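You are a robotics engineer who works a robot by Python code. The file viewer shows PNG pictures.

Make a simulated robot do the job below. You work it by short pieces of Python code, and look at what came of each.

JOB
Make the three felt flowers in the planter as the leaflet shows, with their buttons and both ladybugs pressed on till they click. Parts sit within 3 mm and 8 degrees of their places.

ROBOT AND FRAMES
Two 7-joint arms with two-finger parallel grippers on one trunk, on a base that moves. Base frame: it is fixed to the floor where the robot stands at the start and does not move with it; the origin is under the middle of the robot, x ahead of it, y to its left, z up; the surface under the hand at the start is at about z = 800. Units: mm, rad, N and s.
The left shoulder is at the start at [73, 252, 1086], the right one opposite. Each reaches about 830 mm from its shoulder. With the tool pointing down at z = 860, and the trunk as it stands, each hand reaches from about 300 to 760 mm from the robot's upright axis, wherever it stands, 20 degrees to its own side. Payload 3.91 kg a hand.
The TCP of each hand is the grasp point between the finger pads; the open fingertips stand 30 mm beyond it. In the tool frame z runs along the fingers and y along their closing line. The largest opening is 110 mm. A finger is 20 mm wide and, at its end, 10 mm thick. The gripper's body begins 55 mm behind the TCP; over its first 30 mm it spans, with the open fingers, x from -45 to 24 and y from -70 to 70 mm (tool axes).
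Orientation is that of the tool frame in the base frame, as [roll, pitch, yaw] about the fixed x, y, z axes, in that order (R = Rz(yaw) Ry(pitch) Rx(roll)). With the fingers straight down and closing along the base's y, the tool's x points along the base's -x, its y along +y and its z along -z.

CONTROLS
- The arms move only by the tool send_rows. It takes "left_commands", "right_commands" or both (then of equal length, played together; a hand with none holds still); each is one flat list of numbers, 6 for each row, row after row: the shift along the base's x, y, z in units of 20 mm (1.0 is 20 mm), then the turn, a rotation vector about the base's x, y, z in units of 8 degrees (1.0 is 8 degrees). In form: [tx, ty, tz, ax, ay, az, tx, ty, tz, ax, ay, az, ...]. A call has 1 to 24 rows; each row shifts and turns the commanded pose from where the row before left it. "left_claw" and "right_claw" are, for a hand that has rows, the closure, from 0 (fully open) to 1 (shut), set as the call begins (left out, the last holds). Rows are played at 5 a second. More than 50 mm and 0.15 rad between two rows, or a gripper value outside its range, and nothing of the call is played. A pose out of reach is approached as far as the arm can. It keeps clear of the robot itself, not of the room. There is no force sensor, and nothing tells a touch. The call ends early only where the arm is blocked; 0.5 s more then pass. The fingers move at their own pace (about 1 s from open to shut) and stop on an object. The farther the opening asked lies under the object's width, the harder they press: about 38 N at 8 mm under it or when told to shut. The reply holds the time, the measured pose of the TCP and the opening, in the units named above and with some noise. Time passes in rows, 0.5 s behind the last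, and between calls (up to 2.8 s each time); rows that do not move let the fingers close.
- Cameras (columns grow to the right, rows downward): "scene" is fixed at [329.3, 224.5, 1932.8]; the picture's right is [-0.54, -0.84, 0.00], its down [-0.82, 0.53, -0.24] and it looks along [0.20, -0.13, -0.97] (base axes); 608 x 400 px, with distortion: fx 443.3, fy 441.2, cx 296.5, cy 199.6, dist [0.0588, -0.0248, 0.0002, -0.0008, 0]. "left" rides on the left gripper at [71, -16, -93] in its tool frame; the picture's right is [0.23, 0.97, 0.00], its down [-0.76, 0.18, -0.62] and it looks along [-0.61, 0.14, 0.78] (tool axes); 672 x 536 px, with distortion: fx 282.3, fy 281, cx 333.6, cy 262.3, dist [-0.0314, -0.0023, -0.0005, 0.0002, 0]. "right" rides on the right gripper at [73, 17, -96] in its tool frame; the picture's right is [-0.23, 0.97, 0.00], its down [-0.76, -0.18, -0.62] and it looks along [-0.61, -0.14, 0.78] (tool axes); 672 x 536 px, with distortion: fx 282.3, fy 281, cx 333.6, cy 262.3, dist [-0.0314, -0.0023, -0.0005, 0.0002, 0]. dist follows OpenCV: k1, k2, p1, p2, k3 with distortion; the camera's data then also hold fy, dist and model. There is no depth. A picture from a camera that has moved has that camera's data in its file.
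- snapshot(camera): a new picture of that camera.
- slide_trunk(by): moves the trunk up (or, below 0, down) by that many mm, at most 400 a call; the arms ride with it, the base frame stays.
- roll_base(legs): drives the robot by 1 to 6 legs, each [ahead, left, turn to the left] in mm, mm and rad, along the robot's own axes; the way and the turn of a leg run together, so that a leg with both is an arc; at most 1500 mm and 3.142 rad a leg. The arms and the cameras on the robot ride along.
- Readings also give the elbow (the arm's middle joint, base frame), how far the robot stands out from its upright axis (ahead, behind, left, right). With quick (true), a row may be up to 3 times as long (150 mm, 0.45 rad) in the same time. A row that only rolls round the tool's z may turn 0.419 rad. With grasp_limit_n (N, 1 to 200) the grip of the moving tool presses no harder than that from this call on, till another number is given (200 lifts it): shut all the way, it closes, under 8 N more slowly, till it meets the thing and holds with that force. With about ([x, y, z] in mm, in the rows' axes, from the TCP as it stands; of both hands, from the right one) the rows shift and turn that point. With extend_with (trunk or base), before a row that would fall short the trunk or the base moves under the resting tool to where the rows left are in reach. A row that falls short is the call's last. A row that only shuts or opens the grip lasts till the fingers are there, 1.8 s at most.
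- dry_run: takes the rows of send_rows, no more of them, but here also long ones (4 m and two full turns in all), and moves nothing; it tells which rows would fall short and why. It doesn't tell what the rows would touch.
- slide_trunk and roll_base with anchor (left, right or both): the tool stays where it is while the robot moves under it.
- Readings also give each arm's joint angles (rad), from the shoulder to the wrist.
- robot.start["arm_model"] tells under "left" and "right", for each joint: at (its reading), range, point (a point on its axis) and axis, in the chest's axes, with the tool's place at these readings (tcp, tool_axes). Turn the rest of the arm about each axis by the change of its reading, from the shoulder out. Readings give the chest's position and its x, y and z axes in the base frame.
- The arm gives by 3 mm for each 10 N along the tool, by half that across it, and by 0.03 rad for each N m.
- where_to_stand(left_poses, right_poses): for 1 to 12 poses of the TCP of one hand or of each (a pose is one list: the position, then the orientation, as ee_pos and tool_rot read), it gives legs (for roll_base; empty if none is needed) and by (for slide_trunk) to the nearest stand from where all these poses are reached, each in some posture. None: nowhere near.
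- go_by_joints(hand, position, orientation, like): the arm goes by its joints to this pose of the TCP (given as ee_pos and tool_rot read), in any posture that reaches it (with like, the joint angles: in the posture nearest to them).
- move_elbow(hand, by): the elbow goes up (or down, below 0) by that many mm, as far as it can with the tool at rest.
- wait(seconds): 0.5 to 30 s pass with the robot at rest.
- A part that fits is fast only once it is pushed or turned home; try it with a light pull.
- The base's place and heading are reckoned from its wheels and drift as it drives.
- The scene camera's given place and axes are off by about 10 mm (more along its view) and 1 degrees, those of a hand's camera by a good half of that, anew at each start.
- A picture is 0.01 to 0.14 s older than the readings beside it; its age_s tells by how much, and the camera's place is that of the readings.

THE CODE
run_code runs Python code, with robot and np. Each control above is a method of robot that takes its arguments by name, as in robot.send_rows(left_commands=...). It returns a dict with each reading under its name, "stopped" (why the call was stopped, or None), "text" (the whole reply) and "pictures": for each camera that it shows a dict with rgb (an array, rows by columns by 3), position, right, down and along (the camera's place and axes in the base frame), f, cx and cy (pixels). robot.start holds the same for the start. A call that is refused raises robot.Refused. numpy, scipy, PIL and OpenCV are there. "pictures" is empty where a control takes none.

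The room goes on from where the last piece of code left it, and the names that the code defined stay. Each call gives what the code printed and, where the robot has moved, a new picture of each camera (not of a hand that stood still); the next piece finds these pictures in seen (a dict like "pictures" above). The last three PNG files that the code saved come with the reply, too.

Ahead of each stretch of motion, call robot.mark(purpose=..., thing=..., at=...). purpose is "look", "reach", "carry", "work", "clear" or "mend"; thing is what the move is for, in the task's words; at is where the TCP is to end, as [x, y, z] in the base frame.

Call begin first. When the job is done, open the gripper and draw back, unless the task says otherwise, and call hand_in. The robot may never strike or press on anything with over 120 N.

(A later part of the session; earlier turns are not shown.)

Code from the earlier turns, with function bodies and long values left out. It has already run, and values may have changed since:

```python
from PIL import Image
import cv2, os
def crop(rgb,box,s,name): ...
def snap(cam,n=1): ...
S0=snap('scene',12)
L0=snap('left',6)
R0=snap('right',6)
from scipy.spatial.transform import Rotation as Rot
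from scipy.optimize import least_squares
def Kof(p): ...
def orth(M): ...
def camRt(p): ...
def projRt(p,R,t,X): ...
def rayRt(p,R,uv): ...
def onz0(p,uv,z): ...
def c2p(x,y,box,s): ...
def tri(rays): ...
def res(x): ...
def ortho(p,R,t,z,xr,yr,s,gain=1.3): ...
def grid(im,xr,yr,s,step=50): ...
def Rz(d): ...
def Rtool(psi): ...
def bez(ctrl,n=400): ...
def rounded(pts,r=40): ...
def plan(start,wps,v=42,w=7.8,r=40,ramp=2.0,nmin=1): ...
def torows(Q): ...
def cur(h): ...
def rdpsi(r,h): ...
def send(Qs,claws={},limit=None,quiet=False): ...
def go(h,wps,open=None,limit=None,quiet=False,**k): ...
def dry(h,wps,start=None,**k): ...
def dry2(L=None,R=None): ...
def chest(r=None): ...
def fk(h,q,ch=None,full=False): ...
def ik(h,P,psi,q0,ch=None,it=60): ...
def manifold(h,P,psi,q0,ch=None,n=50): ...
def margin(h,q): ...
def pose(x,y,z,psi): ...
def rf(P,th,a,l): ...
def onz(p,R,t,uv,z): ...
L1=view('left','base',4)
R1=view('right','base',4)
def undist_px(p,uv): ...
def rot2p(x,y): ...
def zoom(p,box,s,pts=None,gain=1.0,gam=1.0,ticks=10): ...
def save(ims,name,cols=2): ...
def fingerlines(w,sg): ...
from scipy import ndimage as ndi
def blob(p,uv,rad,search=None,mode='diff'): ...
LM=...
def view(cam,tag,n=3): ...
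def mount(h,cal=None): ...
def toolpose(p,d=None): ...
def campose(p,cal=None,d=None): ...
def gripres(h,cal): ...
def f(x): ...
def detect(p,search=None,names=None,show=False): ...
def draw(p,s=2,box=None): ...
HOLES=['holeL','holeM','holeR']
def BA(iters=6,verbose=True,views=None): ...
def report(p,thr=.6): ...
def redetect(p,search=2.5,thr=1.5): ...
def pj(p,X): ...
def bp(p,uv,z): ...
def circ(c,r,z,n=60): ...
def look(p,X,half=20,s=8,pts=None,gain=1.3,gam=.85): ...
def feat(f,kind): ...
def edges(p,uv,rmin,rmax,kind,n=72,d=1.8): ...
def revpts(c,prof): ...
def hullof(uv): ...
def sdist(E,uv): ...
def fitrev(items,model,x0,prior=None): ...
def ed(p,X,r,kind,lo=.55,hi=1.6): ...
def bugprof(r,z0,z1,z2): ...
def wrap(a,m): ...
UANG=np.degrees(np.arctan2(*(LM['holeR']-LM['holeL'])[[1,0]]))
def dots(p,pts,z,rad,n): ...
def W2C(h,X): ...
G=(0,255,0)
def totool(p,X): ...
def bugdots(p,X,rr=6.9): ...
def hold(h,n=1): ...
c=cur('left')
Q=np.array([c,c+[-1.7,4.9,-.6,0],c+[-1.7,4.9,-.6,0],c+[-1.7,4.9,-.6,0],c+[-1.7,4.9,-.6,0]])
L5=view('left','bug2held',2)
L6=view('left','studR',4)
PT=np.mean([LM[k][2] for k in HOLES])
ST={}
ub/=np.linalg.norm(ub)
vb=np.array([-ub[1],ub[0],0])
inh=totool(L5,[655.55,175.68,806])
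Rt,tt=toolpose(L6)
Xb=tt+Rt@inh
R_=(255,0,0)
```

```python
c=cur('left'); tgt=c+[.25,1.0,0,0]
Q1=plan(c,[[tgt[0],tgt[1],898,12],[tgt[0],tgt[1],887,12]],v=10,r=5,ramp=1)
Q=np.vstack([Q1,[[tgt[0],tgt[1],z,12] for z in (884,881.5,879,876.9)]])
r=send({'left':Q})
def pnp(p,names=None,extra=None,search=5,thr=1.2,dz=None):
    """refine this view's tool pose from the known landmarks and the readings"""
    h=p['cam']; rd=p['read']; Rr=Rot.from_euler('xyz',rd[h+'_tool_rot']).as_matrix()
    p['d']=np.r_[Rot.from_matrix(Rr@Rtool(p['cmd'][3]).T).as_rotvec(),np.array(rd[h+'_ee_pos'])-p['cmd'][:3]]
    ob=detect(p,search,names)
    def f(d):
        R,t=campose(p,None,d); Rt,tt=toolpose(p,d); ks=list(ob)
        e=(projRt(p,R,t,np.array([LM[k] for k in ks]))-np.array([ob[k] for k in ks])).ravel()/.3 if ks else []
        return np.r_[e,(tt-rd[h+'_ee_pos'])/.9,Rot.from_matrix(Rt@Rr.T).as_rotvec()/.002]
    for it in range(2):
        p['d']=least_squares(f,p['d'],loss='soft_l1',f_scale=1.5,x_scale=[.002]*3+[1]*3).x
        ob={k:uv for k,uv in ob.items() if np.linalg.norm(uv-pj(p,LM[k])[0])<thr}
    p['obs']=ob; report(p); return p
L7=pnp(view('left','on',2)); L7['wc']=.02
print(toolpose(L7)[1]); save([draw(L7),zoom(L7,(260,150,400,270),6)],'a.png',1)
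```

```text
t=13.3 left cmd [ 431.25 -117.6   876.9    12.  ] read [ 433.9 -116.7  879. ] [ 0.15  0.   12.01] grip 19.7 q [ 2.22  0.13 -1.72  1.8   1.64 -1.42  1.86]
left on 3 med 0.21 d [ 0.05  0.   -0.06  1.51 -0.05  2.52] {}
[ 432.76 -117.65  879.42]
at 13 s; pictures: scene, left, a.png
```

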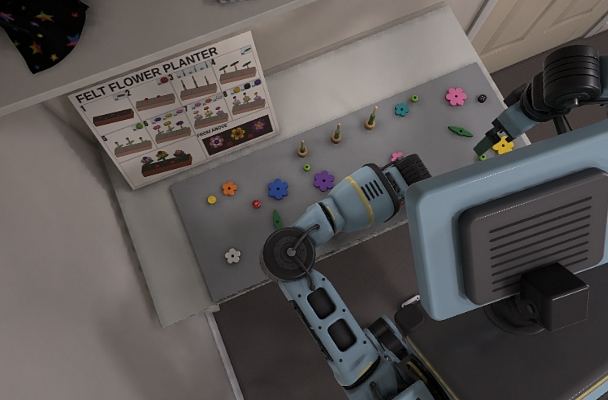

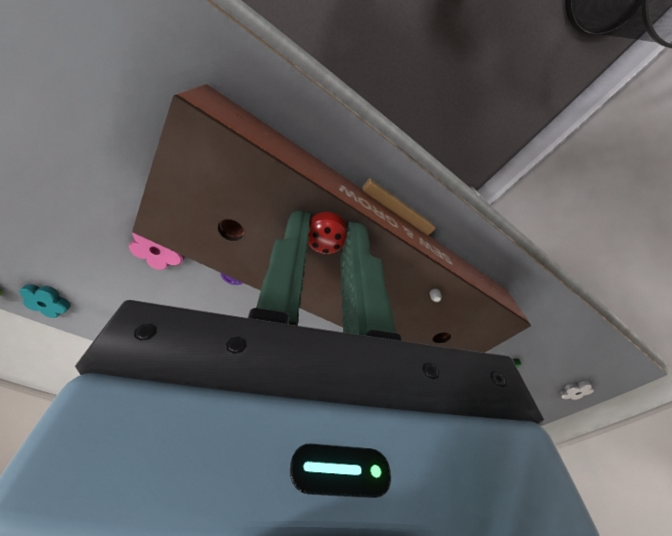

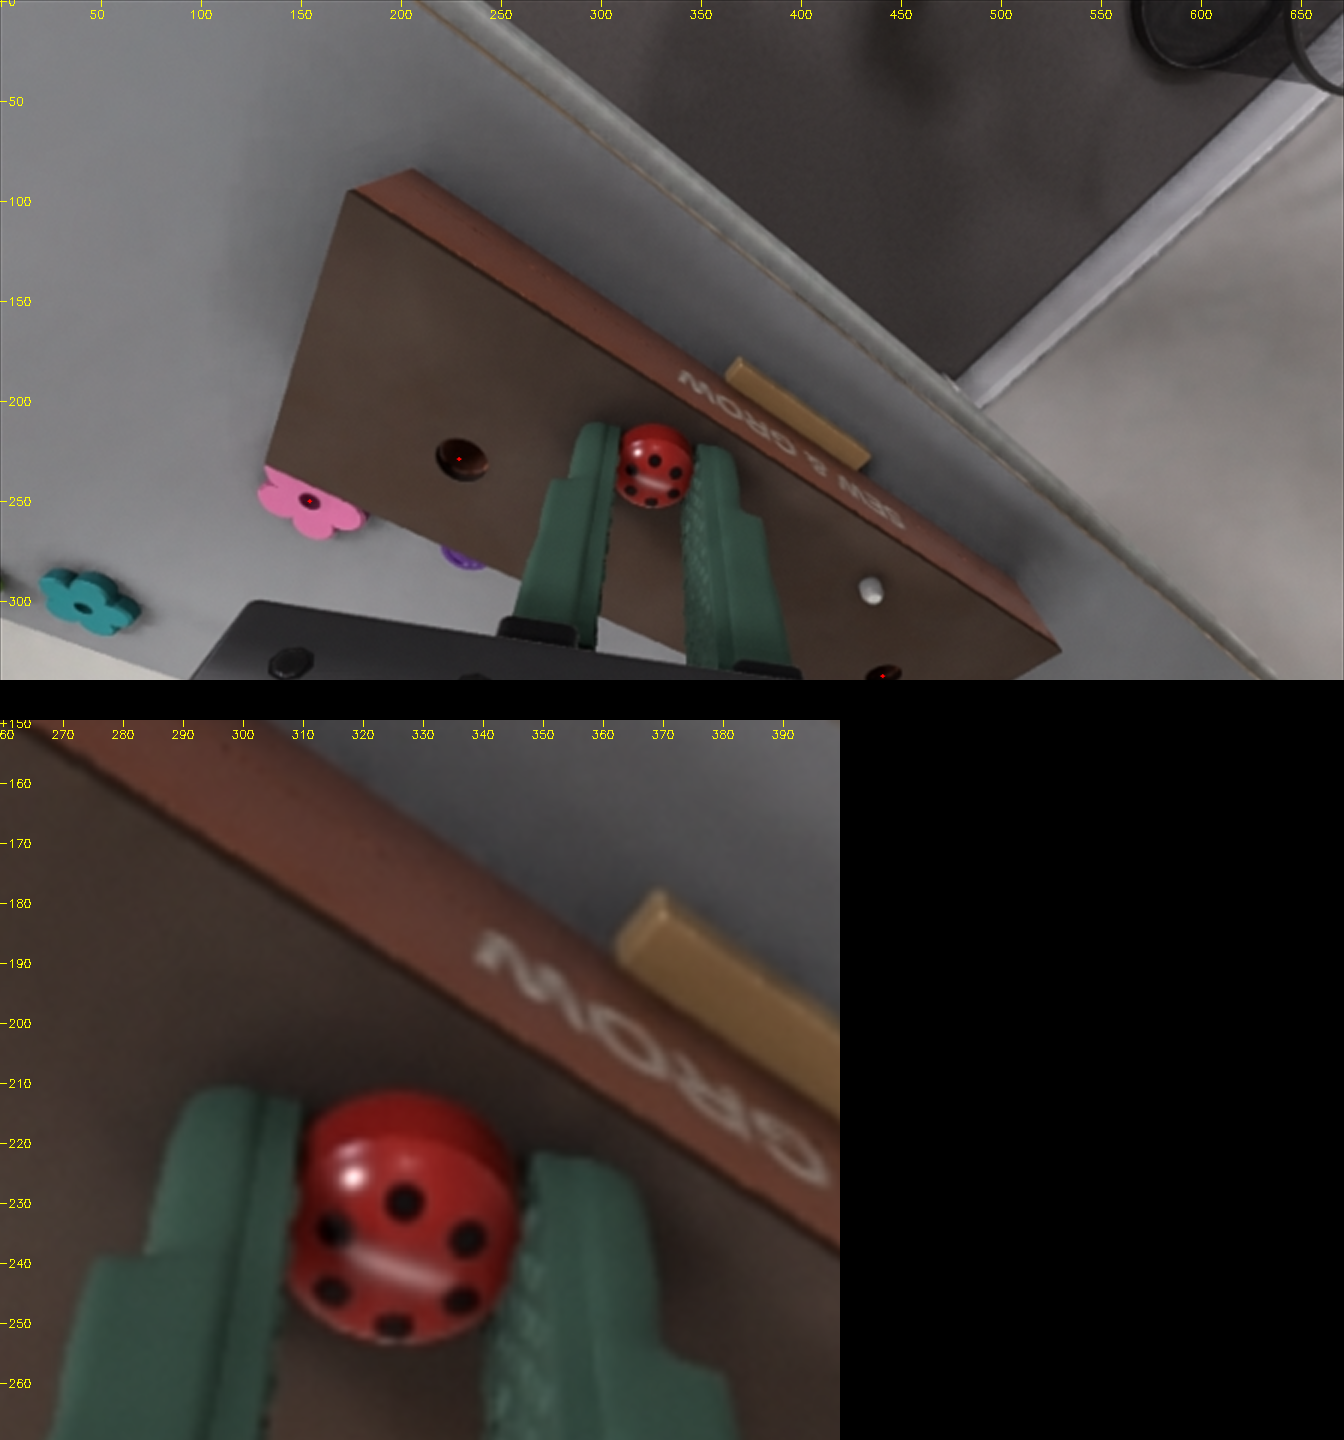

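```python
def gmask(p):
    m=np.zeros(p['rgb'].shape[:2],np.uint8); m[:]=255
    if p['cam']=='left': cv2.fillPoly(m,[np.array([[40,330],[100,275],[560,335],[672,536],[0,536],[0,380]])],0)
    else: cv2.fillPoly(m,[np.array([[0,420],[70,335],[600,260],[672,280],[672,536],[0,536]])],0)
    w=p['read'][p['cam']+'_grip_width']; pts=[]
    for sg in (-1,1):
        pts=[[x,sg*y,z] for x in (-13,13) for y,z in ((w/2-2,33),(w/2+13,33),(w/2-2,-60),(w/2+26,-60),(w/2+20,5))]
        cv2.fillConvexPoly(m,cv2.convexHull(projRt(p,*mount(p['cam']),np.array(pts,float)).astype(np.int32)),0)
    return m
def gray(p):
    g=np.sqrt(p['f32'].mean(2)); return np.clip(g/g.mean()*120,0,255).astype(np.uint8)
def planterc(X):
    d=np.atleast_2d(X)-LM['holeM']; return d@ub,d@vb
def rel(pa,pb,excl=38,show=False):
    """small tool motion between two views, from tracked features of planter and mat"""
    m=cv2.erode(gmask(pa)&gmask(pb),np.ones((13,13),np.uint8)); c=projRt(pa,*mount(pa['cam']),np.array([0,0,28.]))[0]; cv2.circle(m,(int(c[0]),int(c[1])),excl,0,-1)
    ga,gb=gray(pa),gray(pb); f0=cv2.goodFeaturesToTrack(ga,120,.02,8,mask=m,blockSize=5)
    f1,st,_=cv2.calcOpticalFlowPyrLK(ga,gb,f0,None,winSize=(15,15),maxLevel=2); f0=f0[st[:,0]>0,0].astype(float); f1=f1[st[:,0]>0,0].astype(float)
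    X=bp(pa,f0,PT); u,v=planterc(X); on=(abs(u)<137)&(v>-48)&(v<36); X[~on]=bp(pa,f0[~on],811) if (~on).any() else X[~on]
    u,v=planterc(X); ok=on|((v>-75)&(v<260)&(abs(u)<470)); X,f1=X[ok],f1[ok]
    q=dict(pb); h=pb['cam']; d0=pa['d']+np.r_[0,0,0,pa['cmd'][:3]-pb['cmd'][:3]]
    def f(d): return np.r_[(projRt(q,*campose(q,None,d),X)-f1).ravel()/.15,(d[:3]-pa['d'][:3])/.004]
    s=least_squares(f,d0,loss='cauchy',f_scale=1.5,x_scale=[.002]*3+[1]*3); s=least_squares(f,least_squares(f,d0,loss='soft_l1',x_scale=[.002]*3+[1]*3).x,loss='cauchy',f_scale=1.5,x_scale=[.002]*3+[1]*3)
    pb['d']=s.x; print('rel: n',len(X),'med px',np.median(abs(s.fun[:-3])*.15).round(2),'move',toolpose(pb)[1]-toolpose(pa)[1],'rot',np.degrees(s.x[:3]-pa['d'][:3]),'tcp',toolpose(pb)[1],'minus cmd',s.x[3:])
    return pb
robot.mark(purpose='work',thing='ladybug',at=[432.8,-117.7,877.3])
c=cur('left'); r=send({'left':np.array([c,c+[0,0,-2.5,0],c+[0,0,-5,0],c+[0,0,-7,0]])})
L8=rel(L7,view('left','press',2)); print(bugdots(L8,[432.3,-117.7,856.5]))
save([zoom(L7,(260,170,400,270),6),zoom(L8,(260,170,400,270),6)],'a.png',2)
```

```text
t=14.1 left cmd [ 431.25 -117.6   869.9    12.  ] read [ 433.8 -116.7  879. ] [-0.03 -0.23 12.01] grip 19.7 q [ 2.22  0.13 -1.74  1.8   1.65 -1.4   1.86]
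rel: n 45 med px 0.06 move [-0.    0.23 -0.79] rot [-0.26 -0.23  0.01] tcp [ 432.76 -117.42  878.62] minus cmd [1.51 0.18 8.72]
(array([ 433.05, -117.01,  856.5 ]), np.float64(20.770032702227727), array([8.06, 7.33, 6.93, 7.  , 7.3 , 6.57]))
at 14 s; pictures: scene, a.png
```

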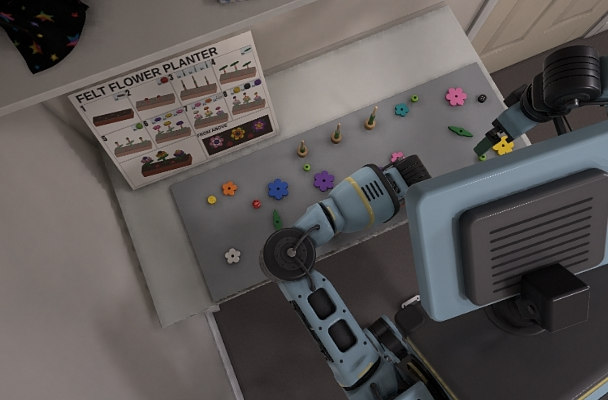

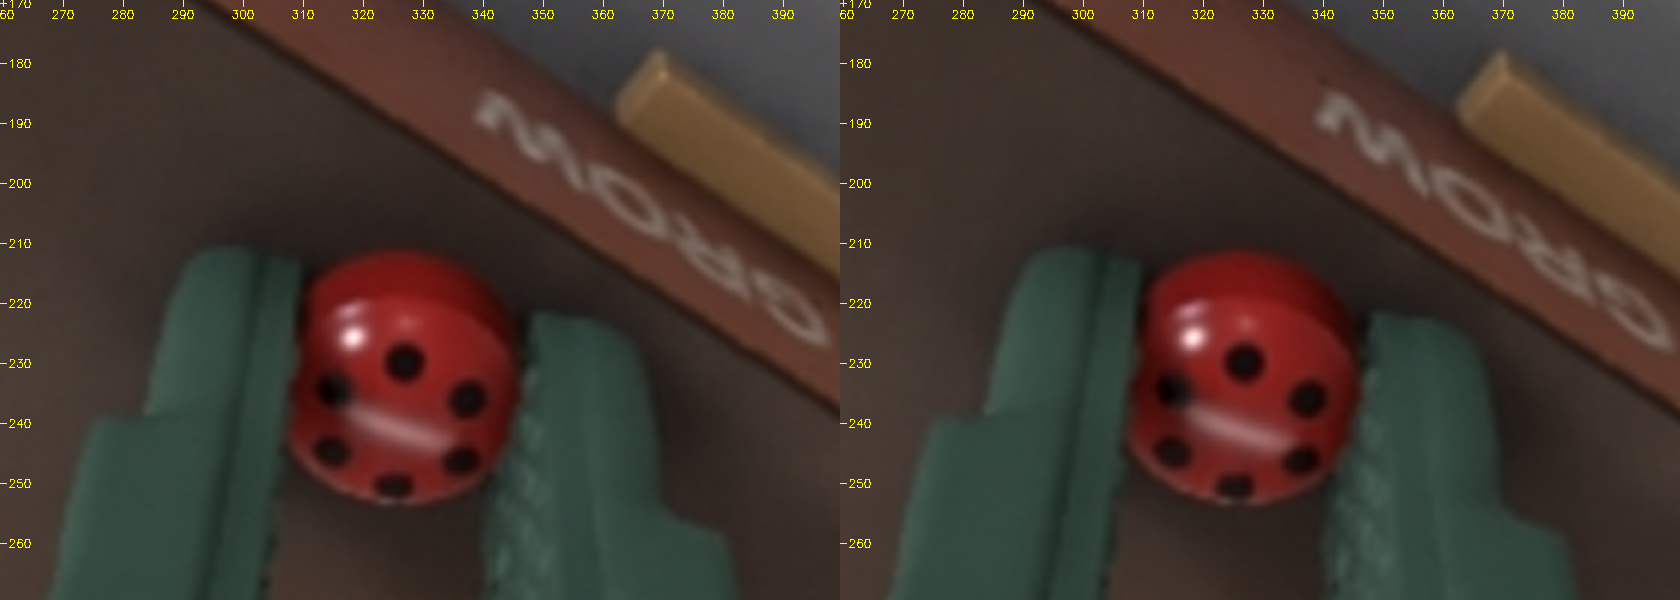

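```python
def prect(x):
    c=np.array([x[0],x[1],x[2]]); u=np.array([np.cos(np.radians(x[3])),np.sin(np.radians(x[3])),0]); v=np.array([-u[1],u[0],0])
    return [c+a*x[4]*u+b*x[5]*v for a,b in ((-1,-1),(1,-1),(1,1),(-1,1))]
cn=LM['holeM']-6*vb; xp=np.array([cn[0],cn[1],845.5,-99.65,135,42])
Y_=(255,255,0)
def plines(p,x):
    c=prect(x); return [(pj(p,np.linspace(c[i],c[(i+1)%4],30)),Y_,1) for i in range(4)]
def lineedges(p,A,B,n=40,rng=3.5):
    X=np.linspace(A,B,n+2)[1:-1]; uv=pj(p,X); tg=pj(p,X+(B-A)*1e-3)-uv; tg/=np.linalg.norm(tg,axis=1)[:,None]; nr=np.c_[-tg[:,1],tg[:,0]]
    m=gmask(p) if p['cam']!='scene' else np.full(p['rgb'].shape[:2],255); s=np.arange(-rng-2,rng+2.01,.1); out=[]
    for Xi,q,nn,tt in zip(X,uv,nr,tg):
        if not(8<q[0]<p['rgb'].shape[1]-8 and 8<q[1]<p['rgb'].shape[0]-8) or not m[int(q[1]),int(q[0])]: continue
        pr=np.array([np.mean([ndi.map_coordinates(p['f32'][...,ch],[q[1]+s*nn[1]+k*tt[1],q[0]+s*nn[0]+k*tt[0]],order=1) for k in (-1.5,-.5,.5,1.5)],0) for ch in range(3)])
        g=np.linalg.norm(ndi.gaussian_filter1d(pr,5,axis=1,order=1),axis=0); g[abs(s)>rng]=0; i=g.argmax()
        if g[i]>.6: out.append((Xi,q+s[i]*nn,nn))
    return out
PV=[L0,L1,R0,R1,S0,L6,L7]
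for rng in (4,2):
    c=prect(xp); E=[(p,i,lineedges(p,c[i],c[(i+1)%4],40 if i%2==0 else 14,rng)) for p in PV for i in range(4)]
    def f(x):
        c1=prect(x); out=[]
        for p,i,e in E:
            if not e: continue
            s=np.array([np.linalg.norm(a[0]-c[i]) for a in e])/np.linalg.norm(c[(i+1)%4]-c[i]); X=c1[i]+s[:,None]*(c1[(i+1)%4]-c1[i])
            out.append(((pj(p,X)-np.array([a[1] for a in e]))*np.array([a[2] for a in e])).sum(1))
        return np.concatenate(out)
    s=least_squares(f,xp,loss='cauchy',f_scale=.3); xp=s.x; print(xp,np.median(abs(s.fun)),len(s.fun))
save([zoom(L7,(110,70,560,345),3,plines(L7,xp),1.5,.8,50),zoom(L6,(110,70,560,345),3,plines(L6,xp),1.5,.8,50)],'a.png',1)
```

```text
[462.87 -78.18 845.08 -99.65 135.04  42.54] 0.19670588799973854 630
[462.97 -78.11 844.8  -99.62 135.2   42.6 ] 0.151795628192682 634
at 14 s; pictures: a.png
```

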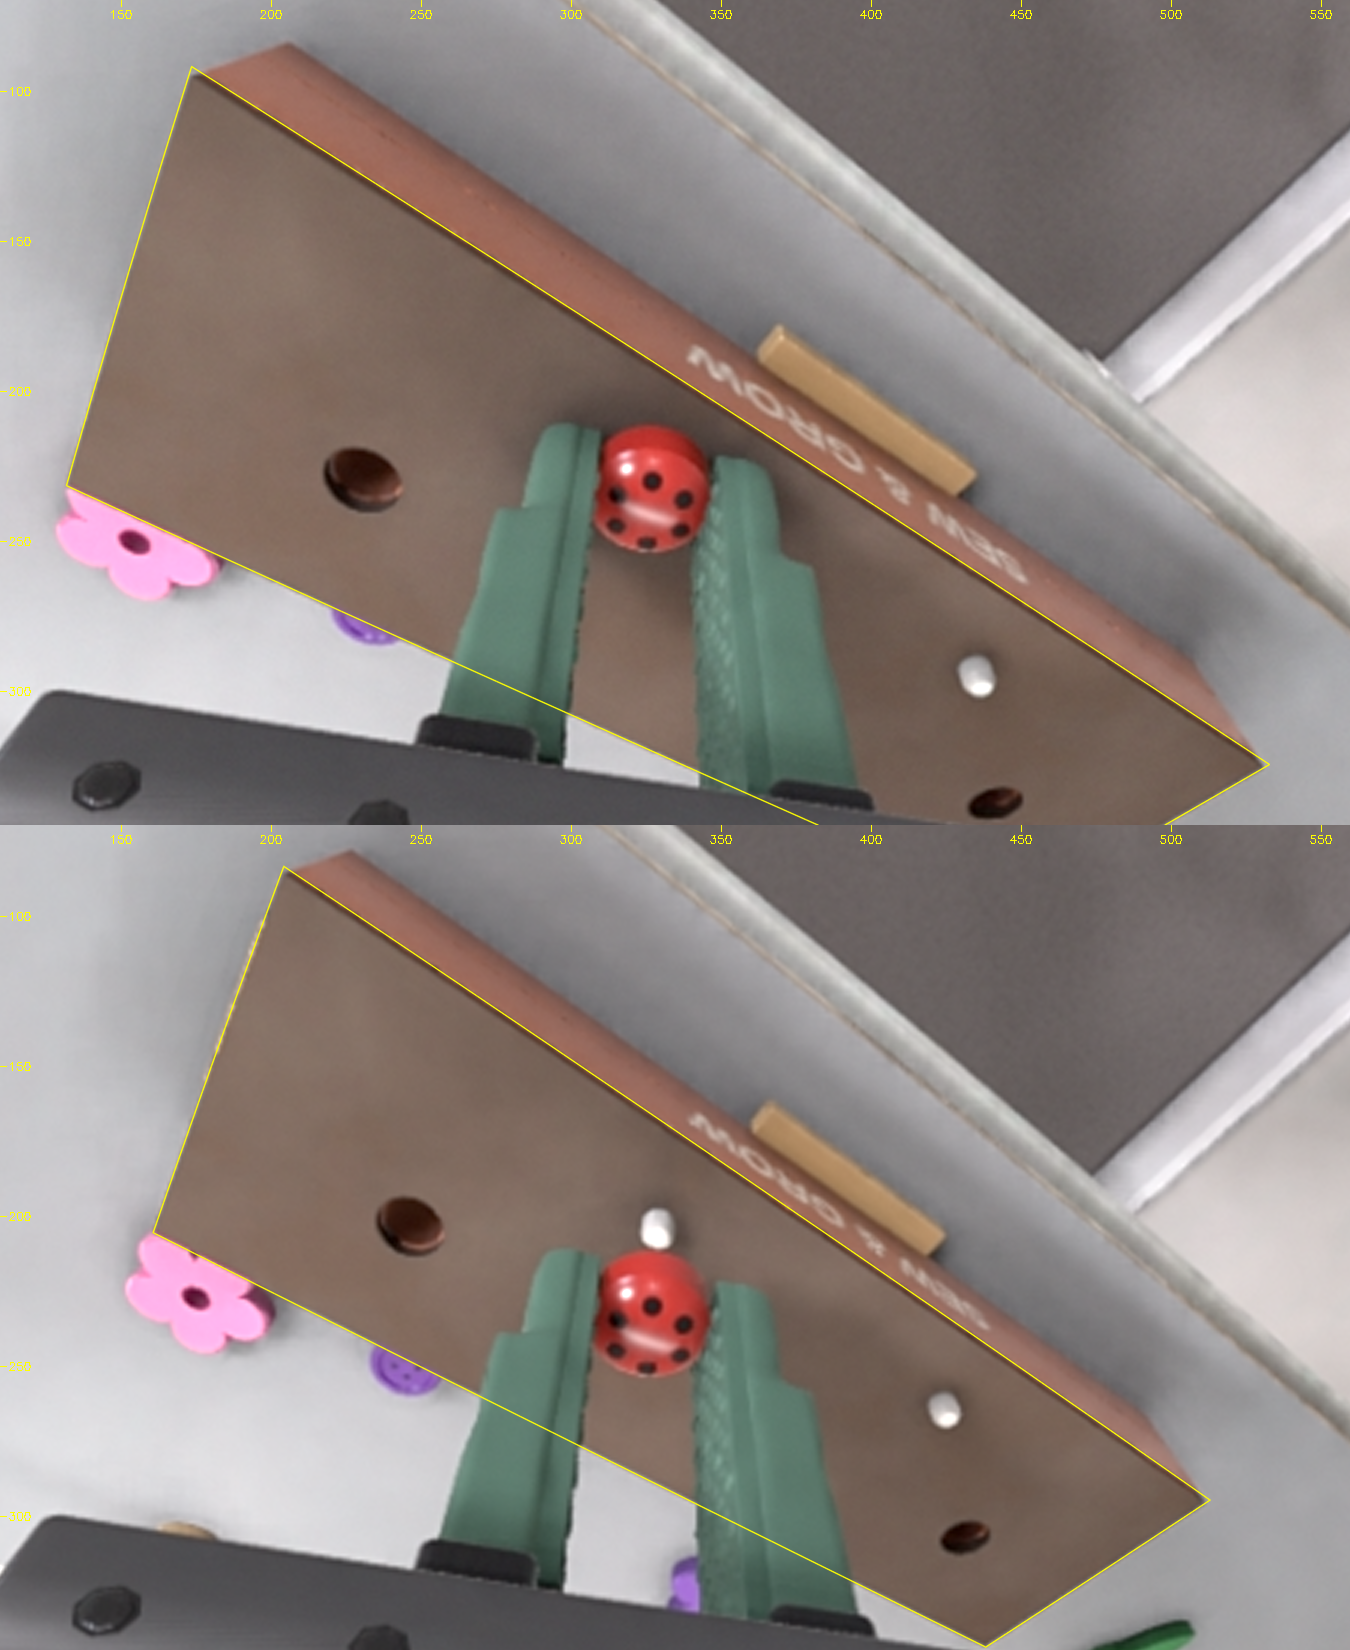

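```python
c=cur('left'); r=send({'left':np.array([c,c+[0,0,-1.5,0],c+[0,0,-3,0]])})
L9=rel(L8,view('left','press',2))
def shift_in_hand(pa,pb,X=(0,0,24.),half=14):
    c=np.round(projRt(pa,*mount(pa['cam']),np.array(X))[0]).astype(int)
    f1,st,_=cv2.calcOpticalFlowPyrLK(gray(pa),gray(pb),np.float32([[c]]),None,winSize=(2*half+1,2*half+1),maxLevel=1); return f1[0,0]-c
print(shift_in_hand(L7,L8),shift_in_hand(L7,L9))
```

```text
t=14.7 left cmd [ 431.25 -117.6   866.9    12.  ] read [ 433.8 -116.7  878.9] [-0.03 -0.34 12.01] grip 19.7 q [ 2.22  0.13 -1.74  1.8   1.65 -1.4   1.86]
rel: n 40 med px 0.04 move [ 0.02 -0.03 -0.04] rot [0.05 0.03 0.01] tcp [ 432.78 -117.45  878.58] minus cmd [ 1.53  0.15 11.68]
[0.   0.04] [-0.02  0.08]
at 15 s; pictures: scene
```

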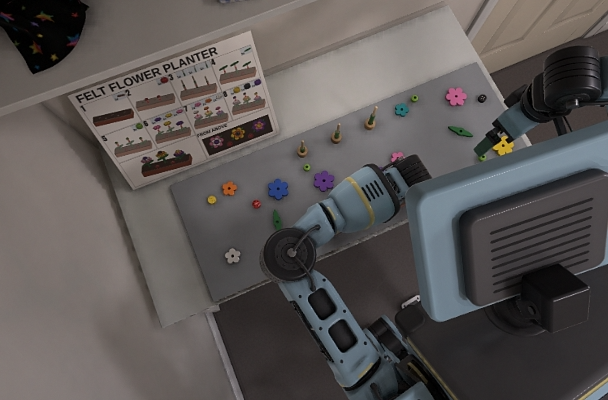

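```python
c=cur('left'); r=send({'left':np.array([c,c+[0,0,6,0],c+[0,0,11,0],c+[0,0,13,0]])})
L10=rel(L9,view('left','pull',2)); print(shift_in_hand(L7,L10))
save([zoom(L9,(110,70,560,345),3),zoom(L10,(110,70,560,345),3)],'a.png',1)
```

```text
t=15.5 left cmd [ 431.25 -117.6   879.9    12.  ] read [ 433.8 -116.8  878.9] [ 0.03 -0.11 12.01] grip 19.7 q [ 2.22  0.13 -1.73  1.8   1.65 -1.41  1.86]
rel: n 40 med px 0.04 move [ 0.08 -0.07 -0.09] rot [0.14 0.07 0.01] tcp [ 432.86 -117.51  878.5 ] minus cmd [ 1.61  0.09 -1.4 ]
[-0.03  0.18]
at 16 s; pictures: scene, a.png
```

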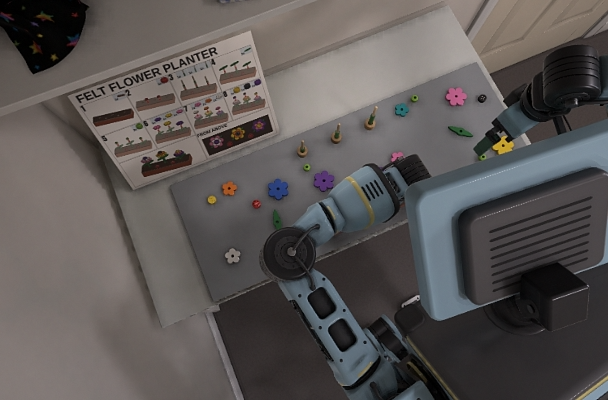

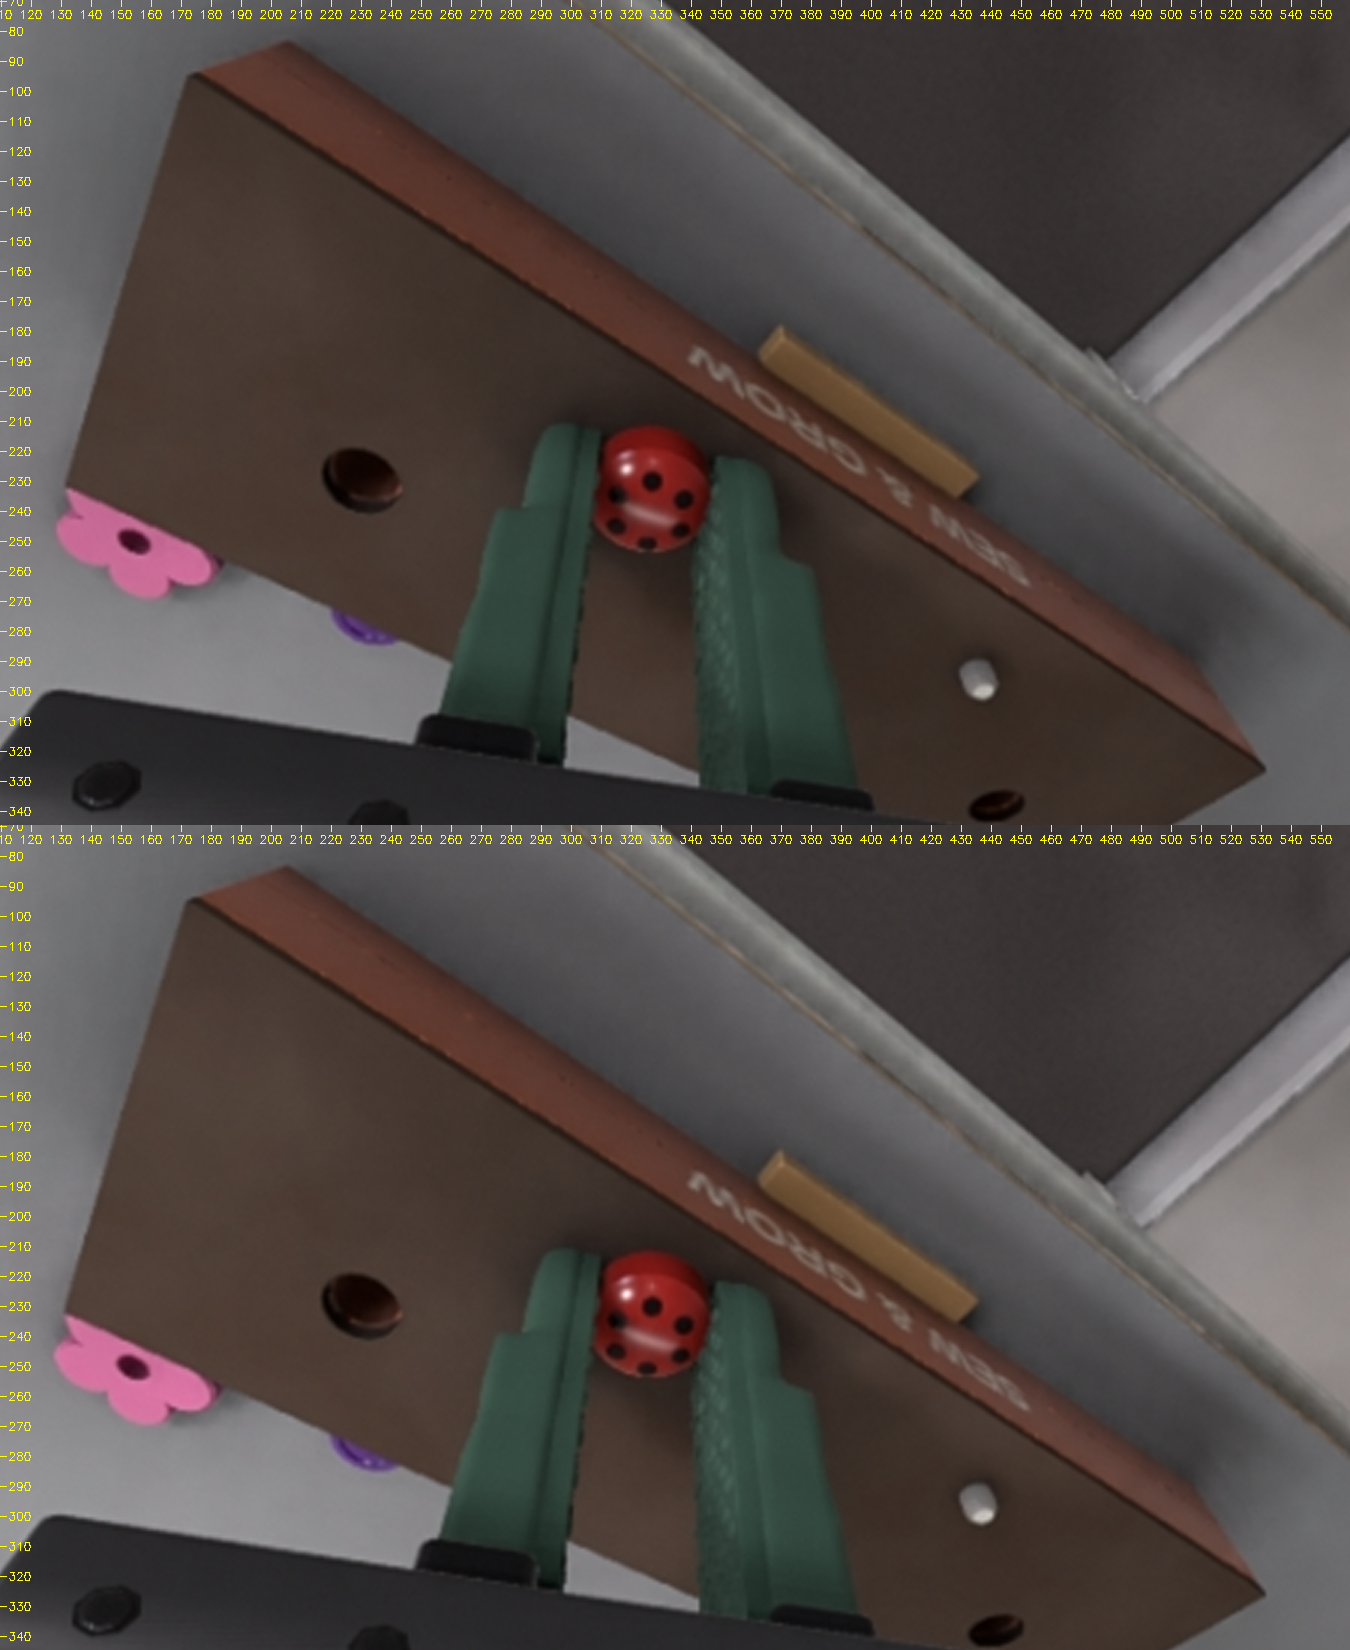

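```python
c=cur('left'); r=send({'left':np.array([c,c+[0,0,1.3,0]])})
L11=rel(L10,view('left','pull',2)); print(shift_in_hand(L7,L11))
d=cv2.GaussianBlur(gray(L11).astype(float)-gray(L10),(0,0),.7)
Image.fromarray(np.clip(128+8*d,0,255).astype(np.uint8)[:360]).resize((1344,720)).save('a.png')
```

```text
t=15.8 left cmd [ 431.25 -117.6   881.2    12.  ] read [ 433.8 -116.8  878.9] [ 0.03 -0.11 12.01] grip 19.7 q [ 2.22  0.13 -1.73  1.8   1.65 -1.41  1.86]
rel: n 41 med px 0.02 move [-0.01 -0.    0.  ] rot [-0.01 -0.02 -0.  ] tcp [ 432.85 -117.52  878.5 ] minus cmd [ 1.6   0.08 -2.7 ]
[-0.02  0.18]
at 16 s; pictures: scene, a.png
```

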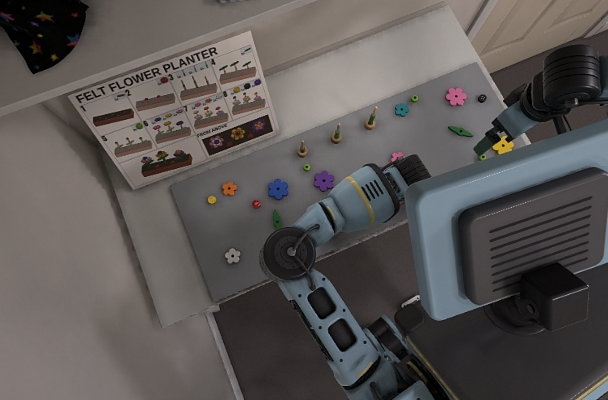

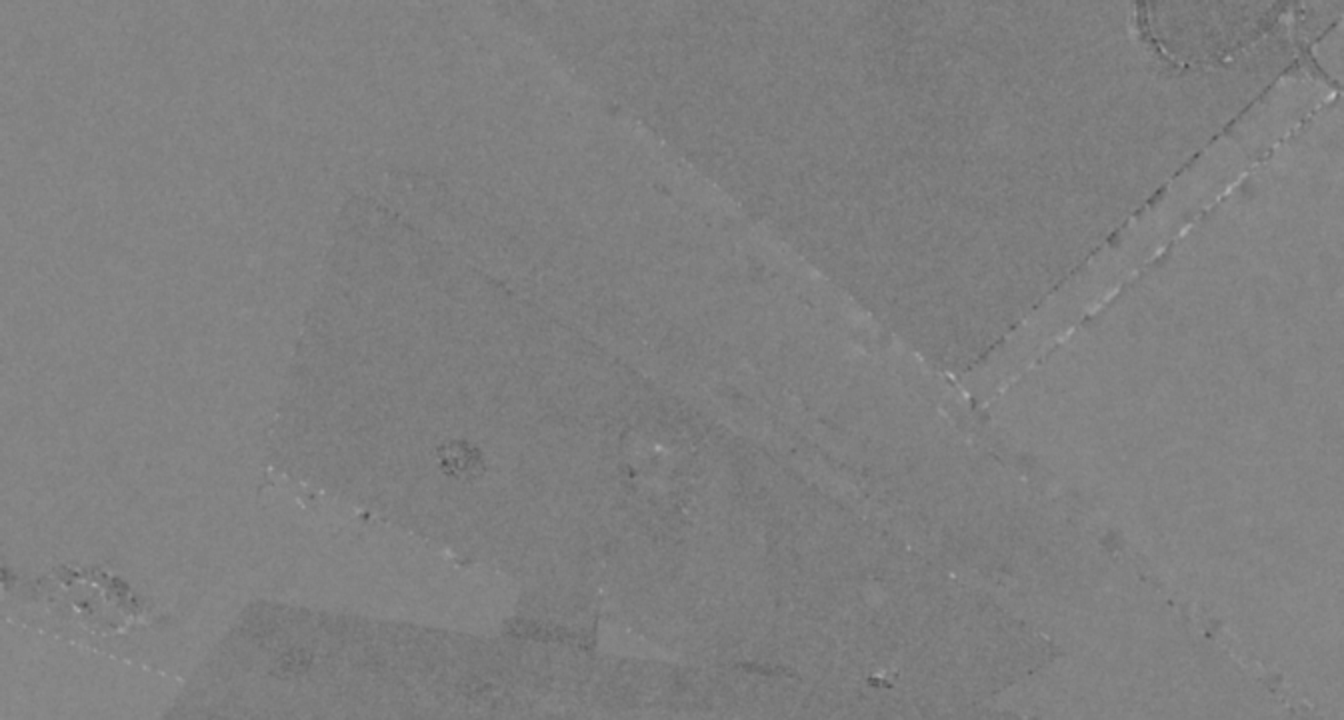

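```python
for p in (L7,L8,L9,L10,L11): p['obs']={}
def release(h,w,n=2,dz=0):
    c=cur(h); Q=np.array([c]+[c+[0,0,dz,0]]*n); return Q
def leave(h,w,wps,n=2,dz=0,**k):
    Q0=release(h,w,n,dz); Q=np.vstack([Q0,plan(Q0[-1],wps,**k)[1:]]); return send({h:Q},{h:w})
robot.mark(purpose='clear',thing='ladybug',at=[433,-117.6,900])
c=cur('left'); r=send({'left':np.array([c,c,c+[0,0,2,0],c+[0,0,12,0]])},{'left':42},quiet=True)
robot.mark(purpose='reach',thing='ladybug',at=[621.7,166.3,837.5])
r=go('left',[[431.25,-117.6,925,12],[620,166.2,915,-5],[620,166.2,866,-5]],r=[30,45])
L12=pnp(view('left','bug1',3)); b1=bugdots(L12,[621.7,166.3,817.3]); print(b1,toolpose(L12)[1])
save([draw(L12)],'a.png')
```

```text
t=20.0 left cmd [620.  166.2 866.   -5. ] read [621.4 167.3 866.1] [-0.26 -0.11 -4.9 ] grip 42.1 q [ 2.16  0.66 -1.75  1.42  1.64 -1.44  0.66]
left bug1 4 med 0.12 d [-0.27 -0.06  0.1  -0.22  1.79  1.13] {}
(array([621.75, 166.29, 817.3 ]), np.float64(-2.4162062816059713), array([6.71, 6.66, 6.62, 6.67, 6.62, 6.8 ])) [619.78 167.99 867.13]
at 20 s; pictures: scene, left, a.png
```

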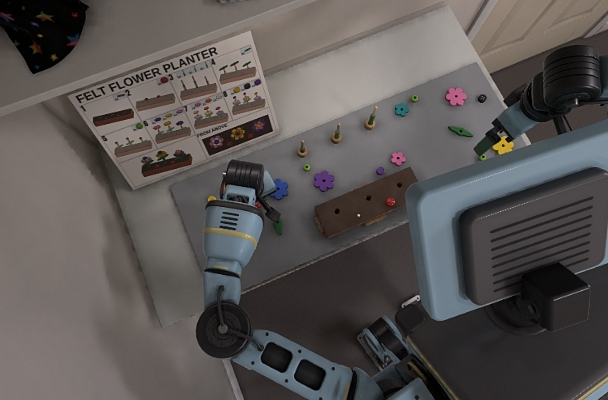

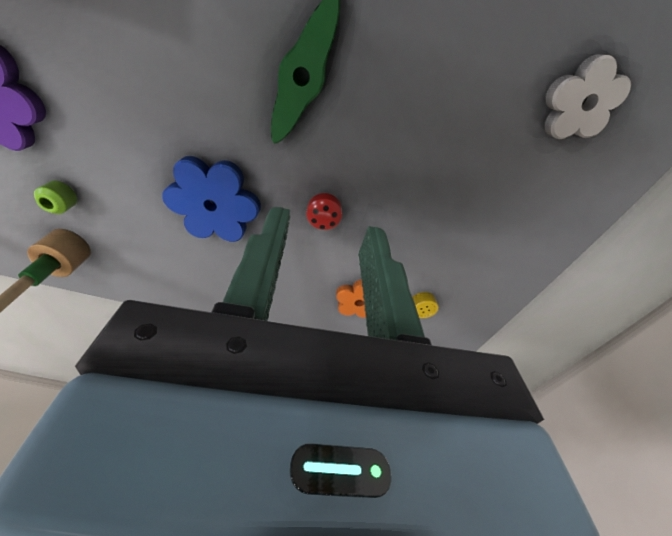

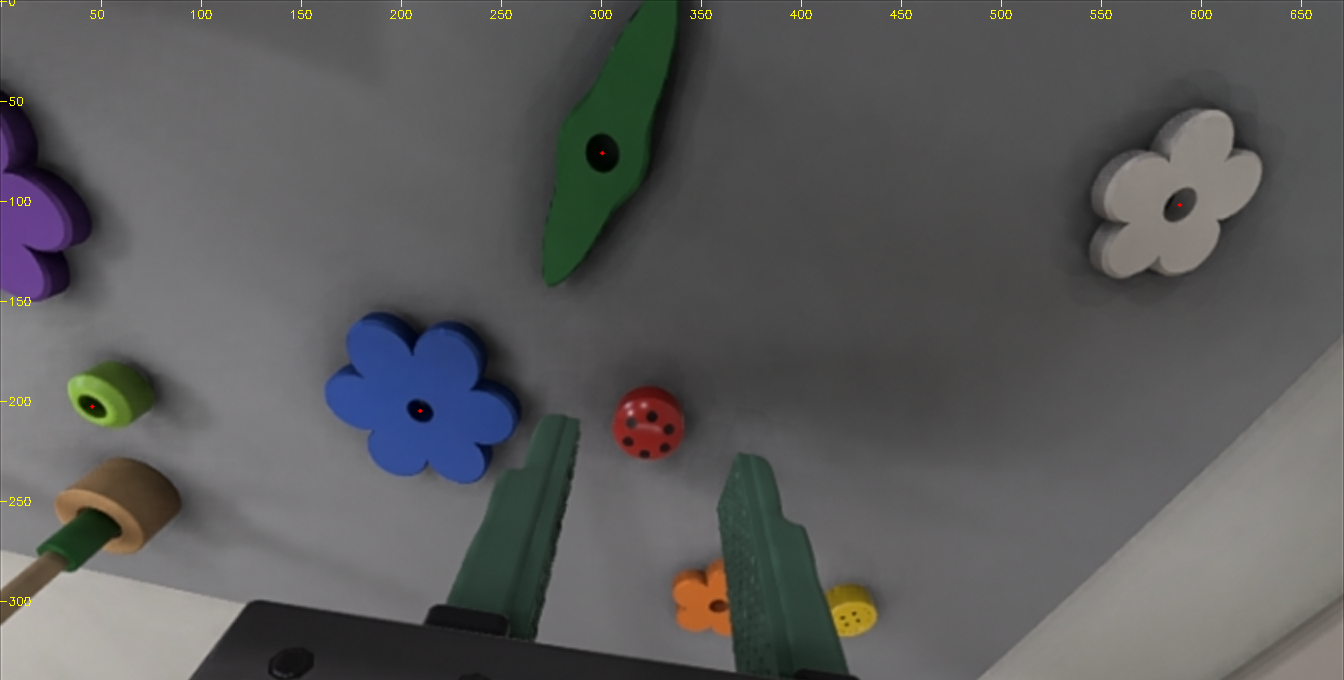

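```python
def toworld(p,x):
    Rt,tt=toolpose(p); return tt+Rt@np.array(x,float)
def aim(p,xt,Xw,dpsi=0):
    """commanded pose that brings tool point xt to Xw, judged from view p"""
    Rt,tt=toolpose(p); return np.r_[p['cmd'][:3]+np.array(Xw,float)-(tt+Rz(dpsi)@Rt@np.array(xt,float)),p['cmd'][3]+dpsi]
def descend(h,t,v=12,lat=.45,**k):
    c=cur(h); m=t.copy(); m[2]=c[2]+(t[2]-c[2])*lat
    return go(h,[m,t],v=v,r=6,ramp=1.5,**k)
def close(h,limit=None,w=0): return send({h:hold(h,1)},{h:w},limit)
def setdot(name,p,c): pass
t=aim(L12,[0,0,30],[621.7,166.3,807.5]); descend('left',t,quiet=True); close('left')
L13=pnp(view('left','bug1held',2),names=['leafL','blue','white','beadL'])
b1=bugdots(L13,[621.7,166.3,817.3]); inh=totool(L13,[*b1[0][:2],806]); print(b1,inh)
robot.mark(purpose='carry',thing='ladybug',at=[447.2,-30.4,878])
c=cur('left'); ps=-5+wrap(UANG-b1[1],60)
r=go('left',[[c[0],c[1],925,-5],[446,-30.6,935,ps],[446,-30.6,913,ps]],r=[60,25])
L14=pnp(view('left','studL',4)); print(shift_in_hand(L13,L14))
save([draw(L14),zoom(L14,(260,150,400,270),6)],'a.png',1)
```

```text
t=21.9 left cmd [621.88 164.65 836.37  -5.  ] read [622.1 163.3 838.8] [-0.21 -0.11 -5.25] grip 21.0 q [ 2.11  0.64 -1.75  1.39  1.6  -1.4   0.66]
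left bug1held 4 med 0.1 d [-0.25 -0.09 -0.25 -0.72 -0.9   2.23] {}
(array([621.79, 163.72, 817.3 ]), np.float64(-3.2642365636554067), array([6.72, 6.71, 6.48, 6.83, 6.63, 6.65])) [-0.56  0.16 32.61]
t=24.6 left cmd [446.   -30.6  913.    18.64] read [447.1 -30.8 913.7] [-0.09 -0.11 18.31] grip 21.0 q [ 2.27  0.4  -1.7   1.96  1.68 -1.45  1.87]
left studL 4 med 0.11 d [ 0.02 -0.1  -0.35  0.46 -0.46  0.  ] {}
[-0.01 -0.04]
at 25 s; pictures: scene, left, a.png
```

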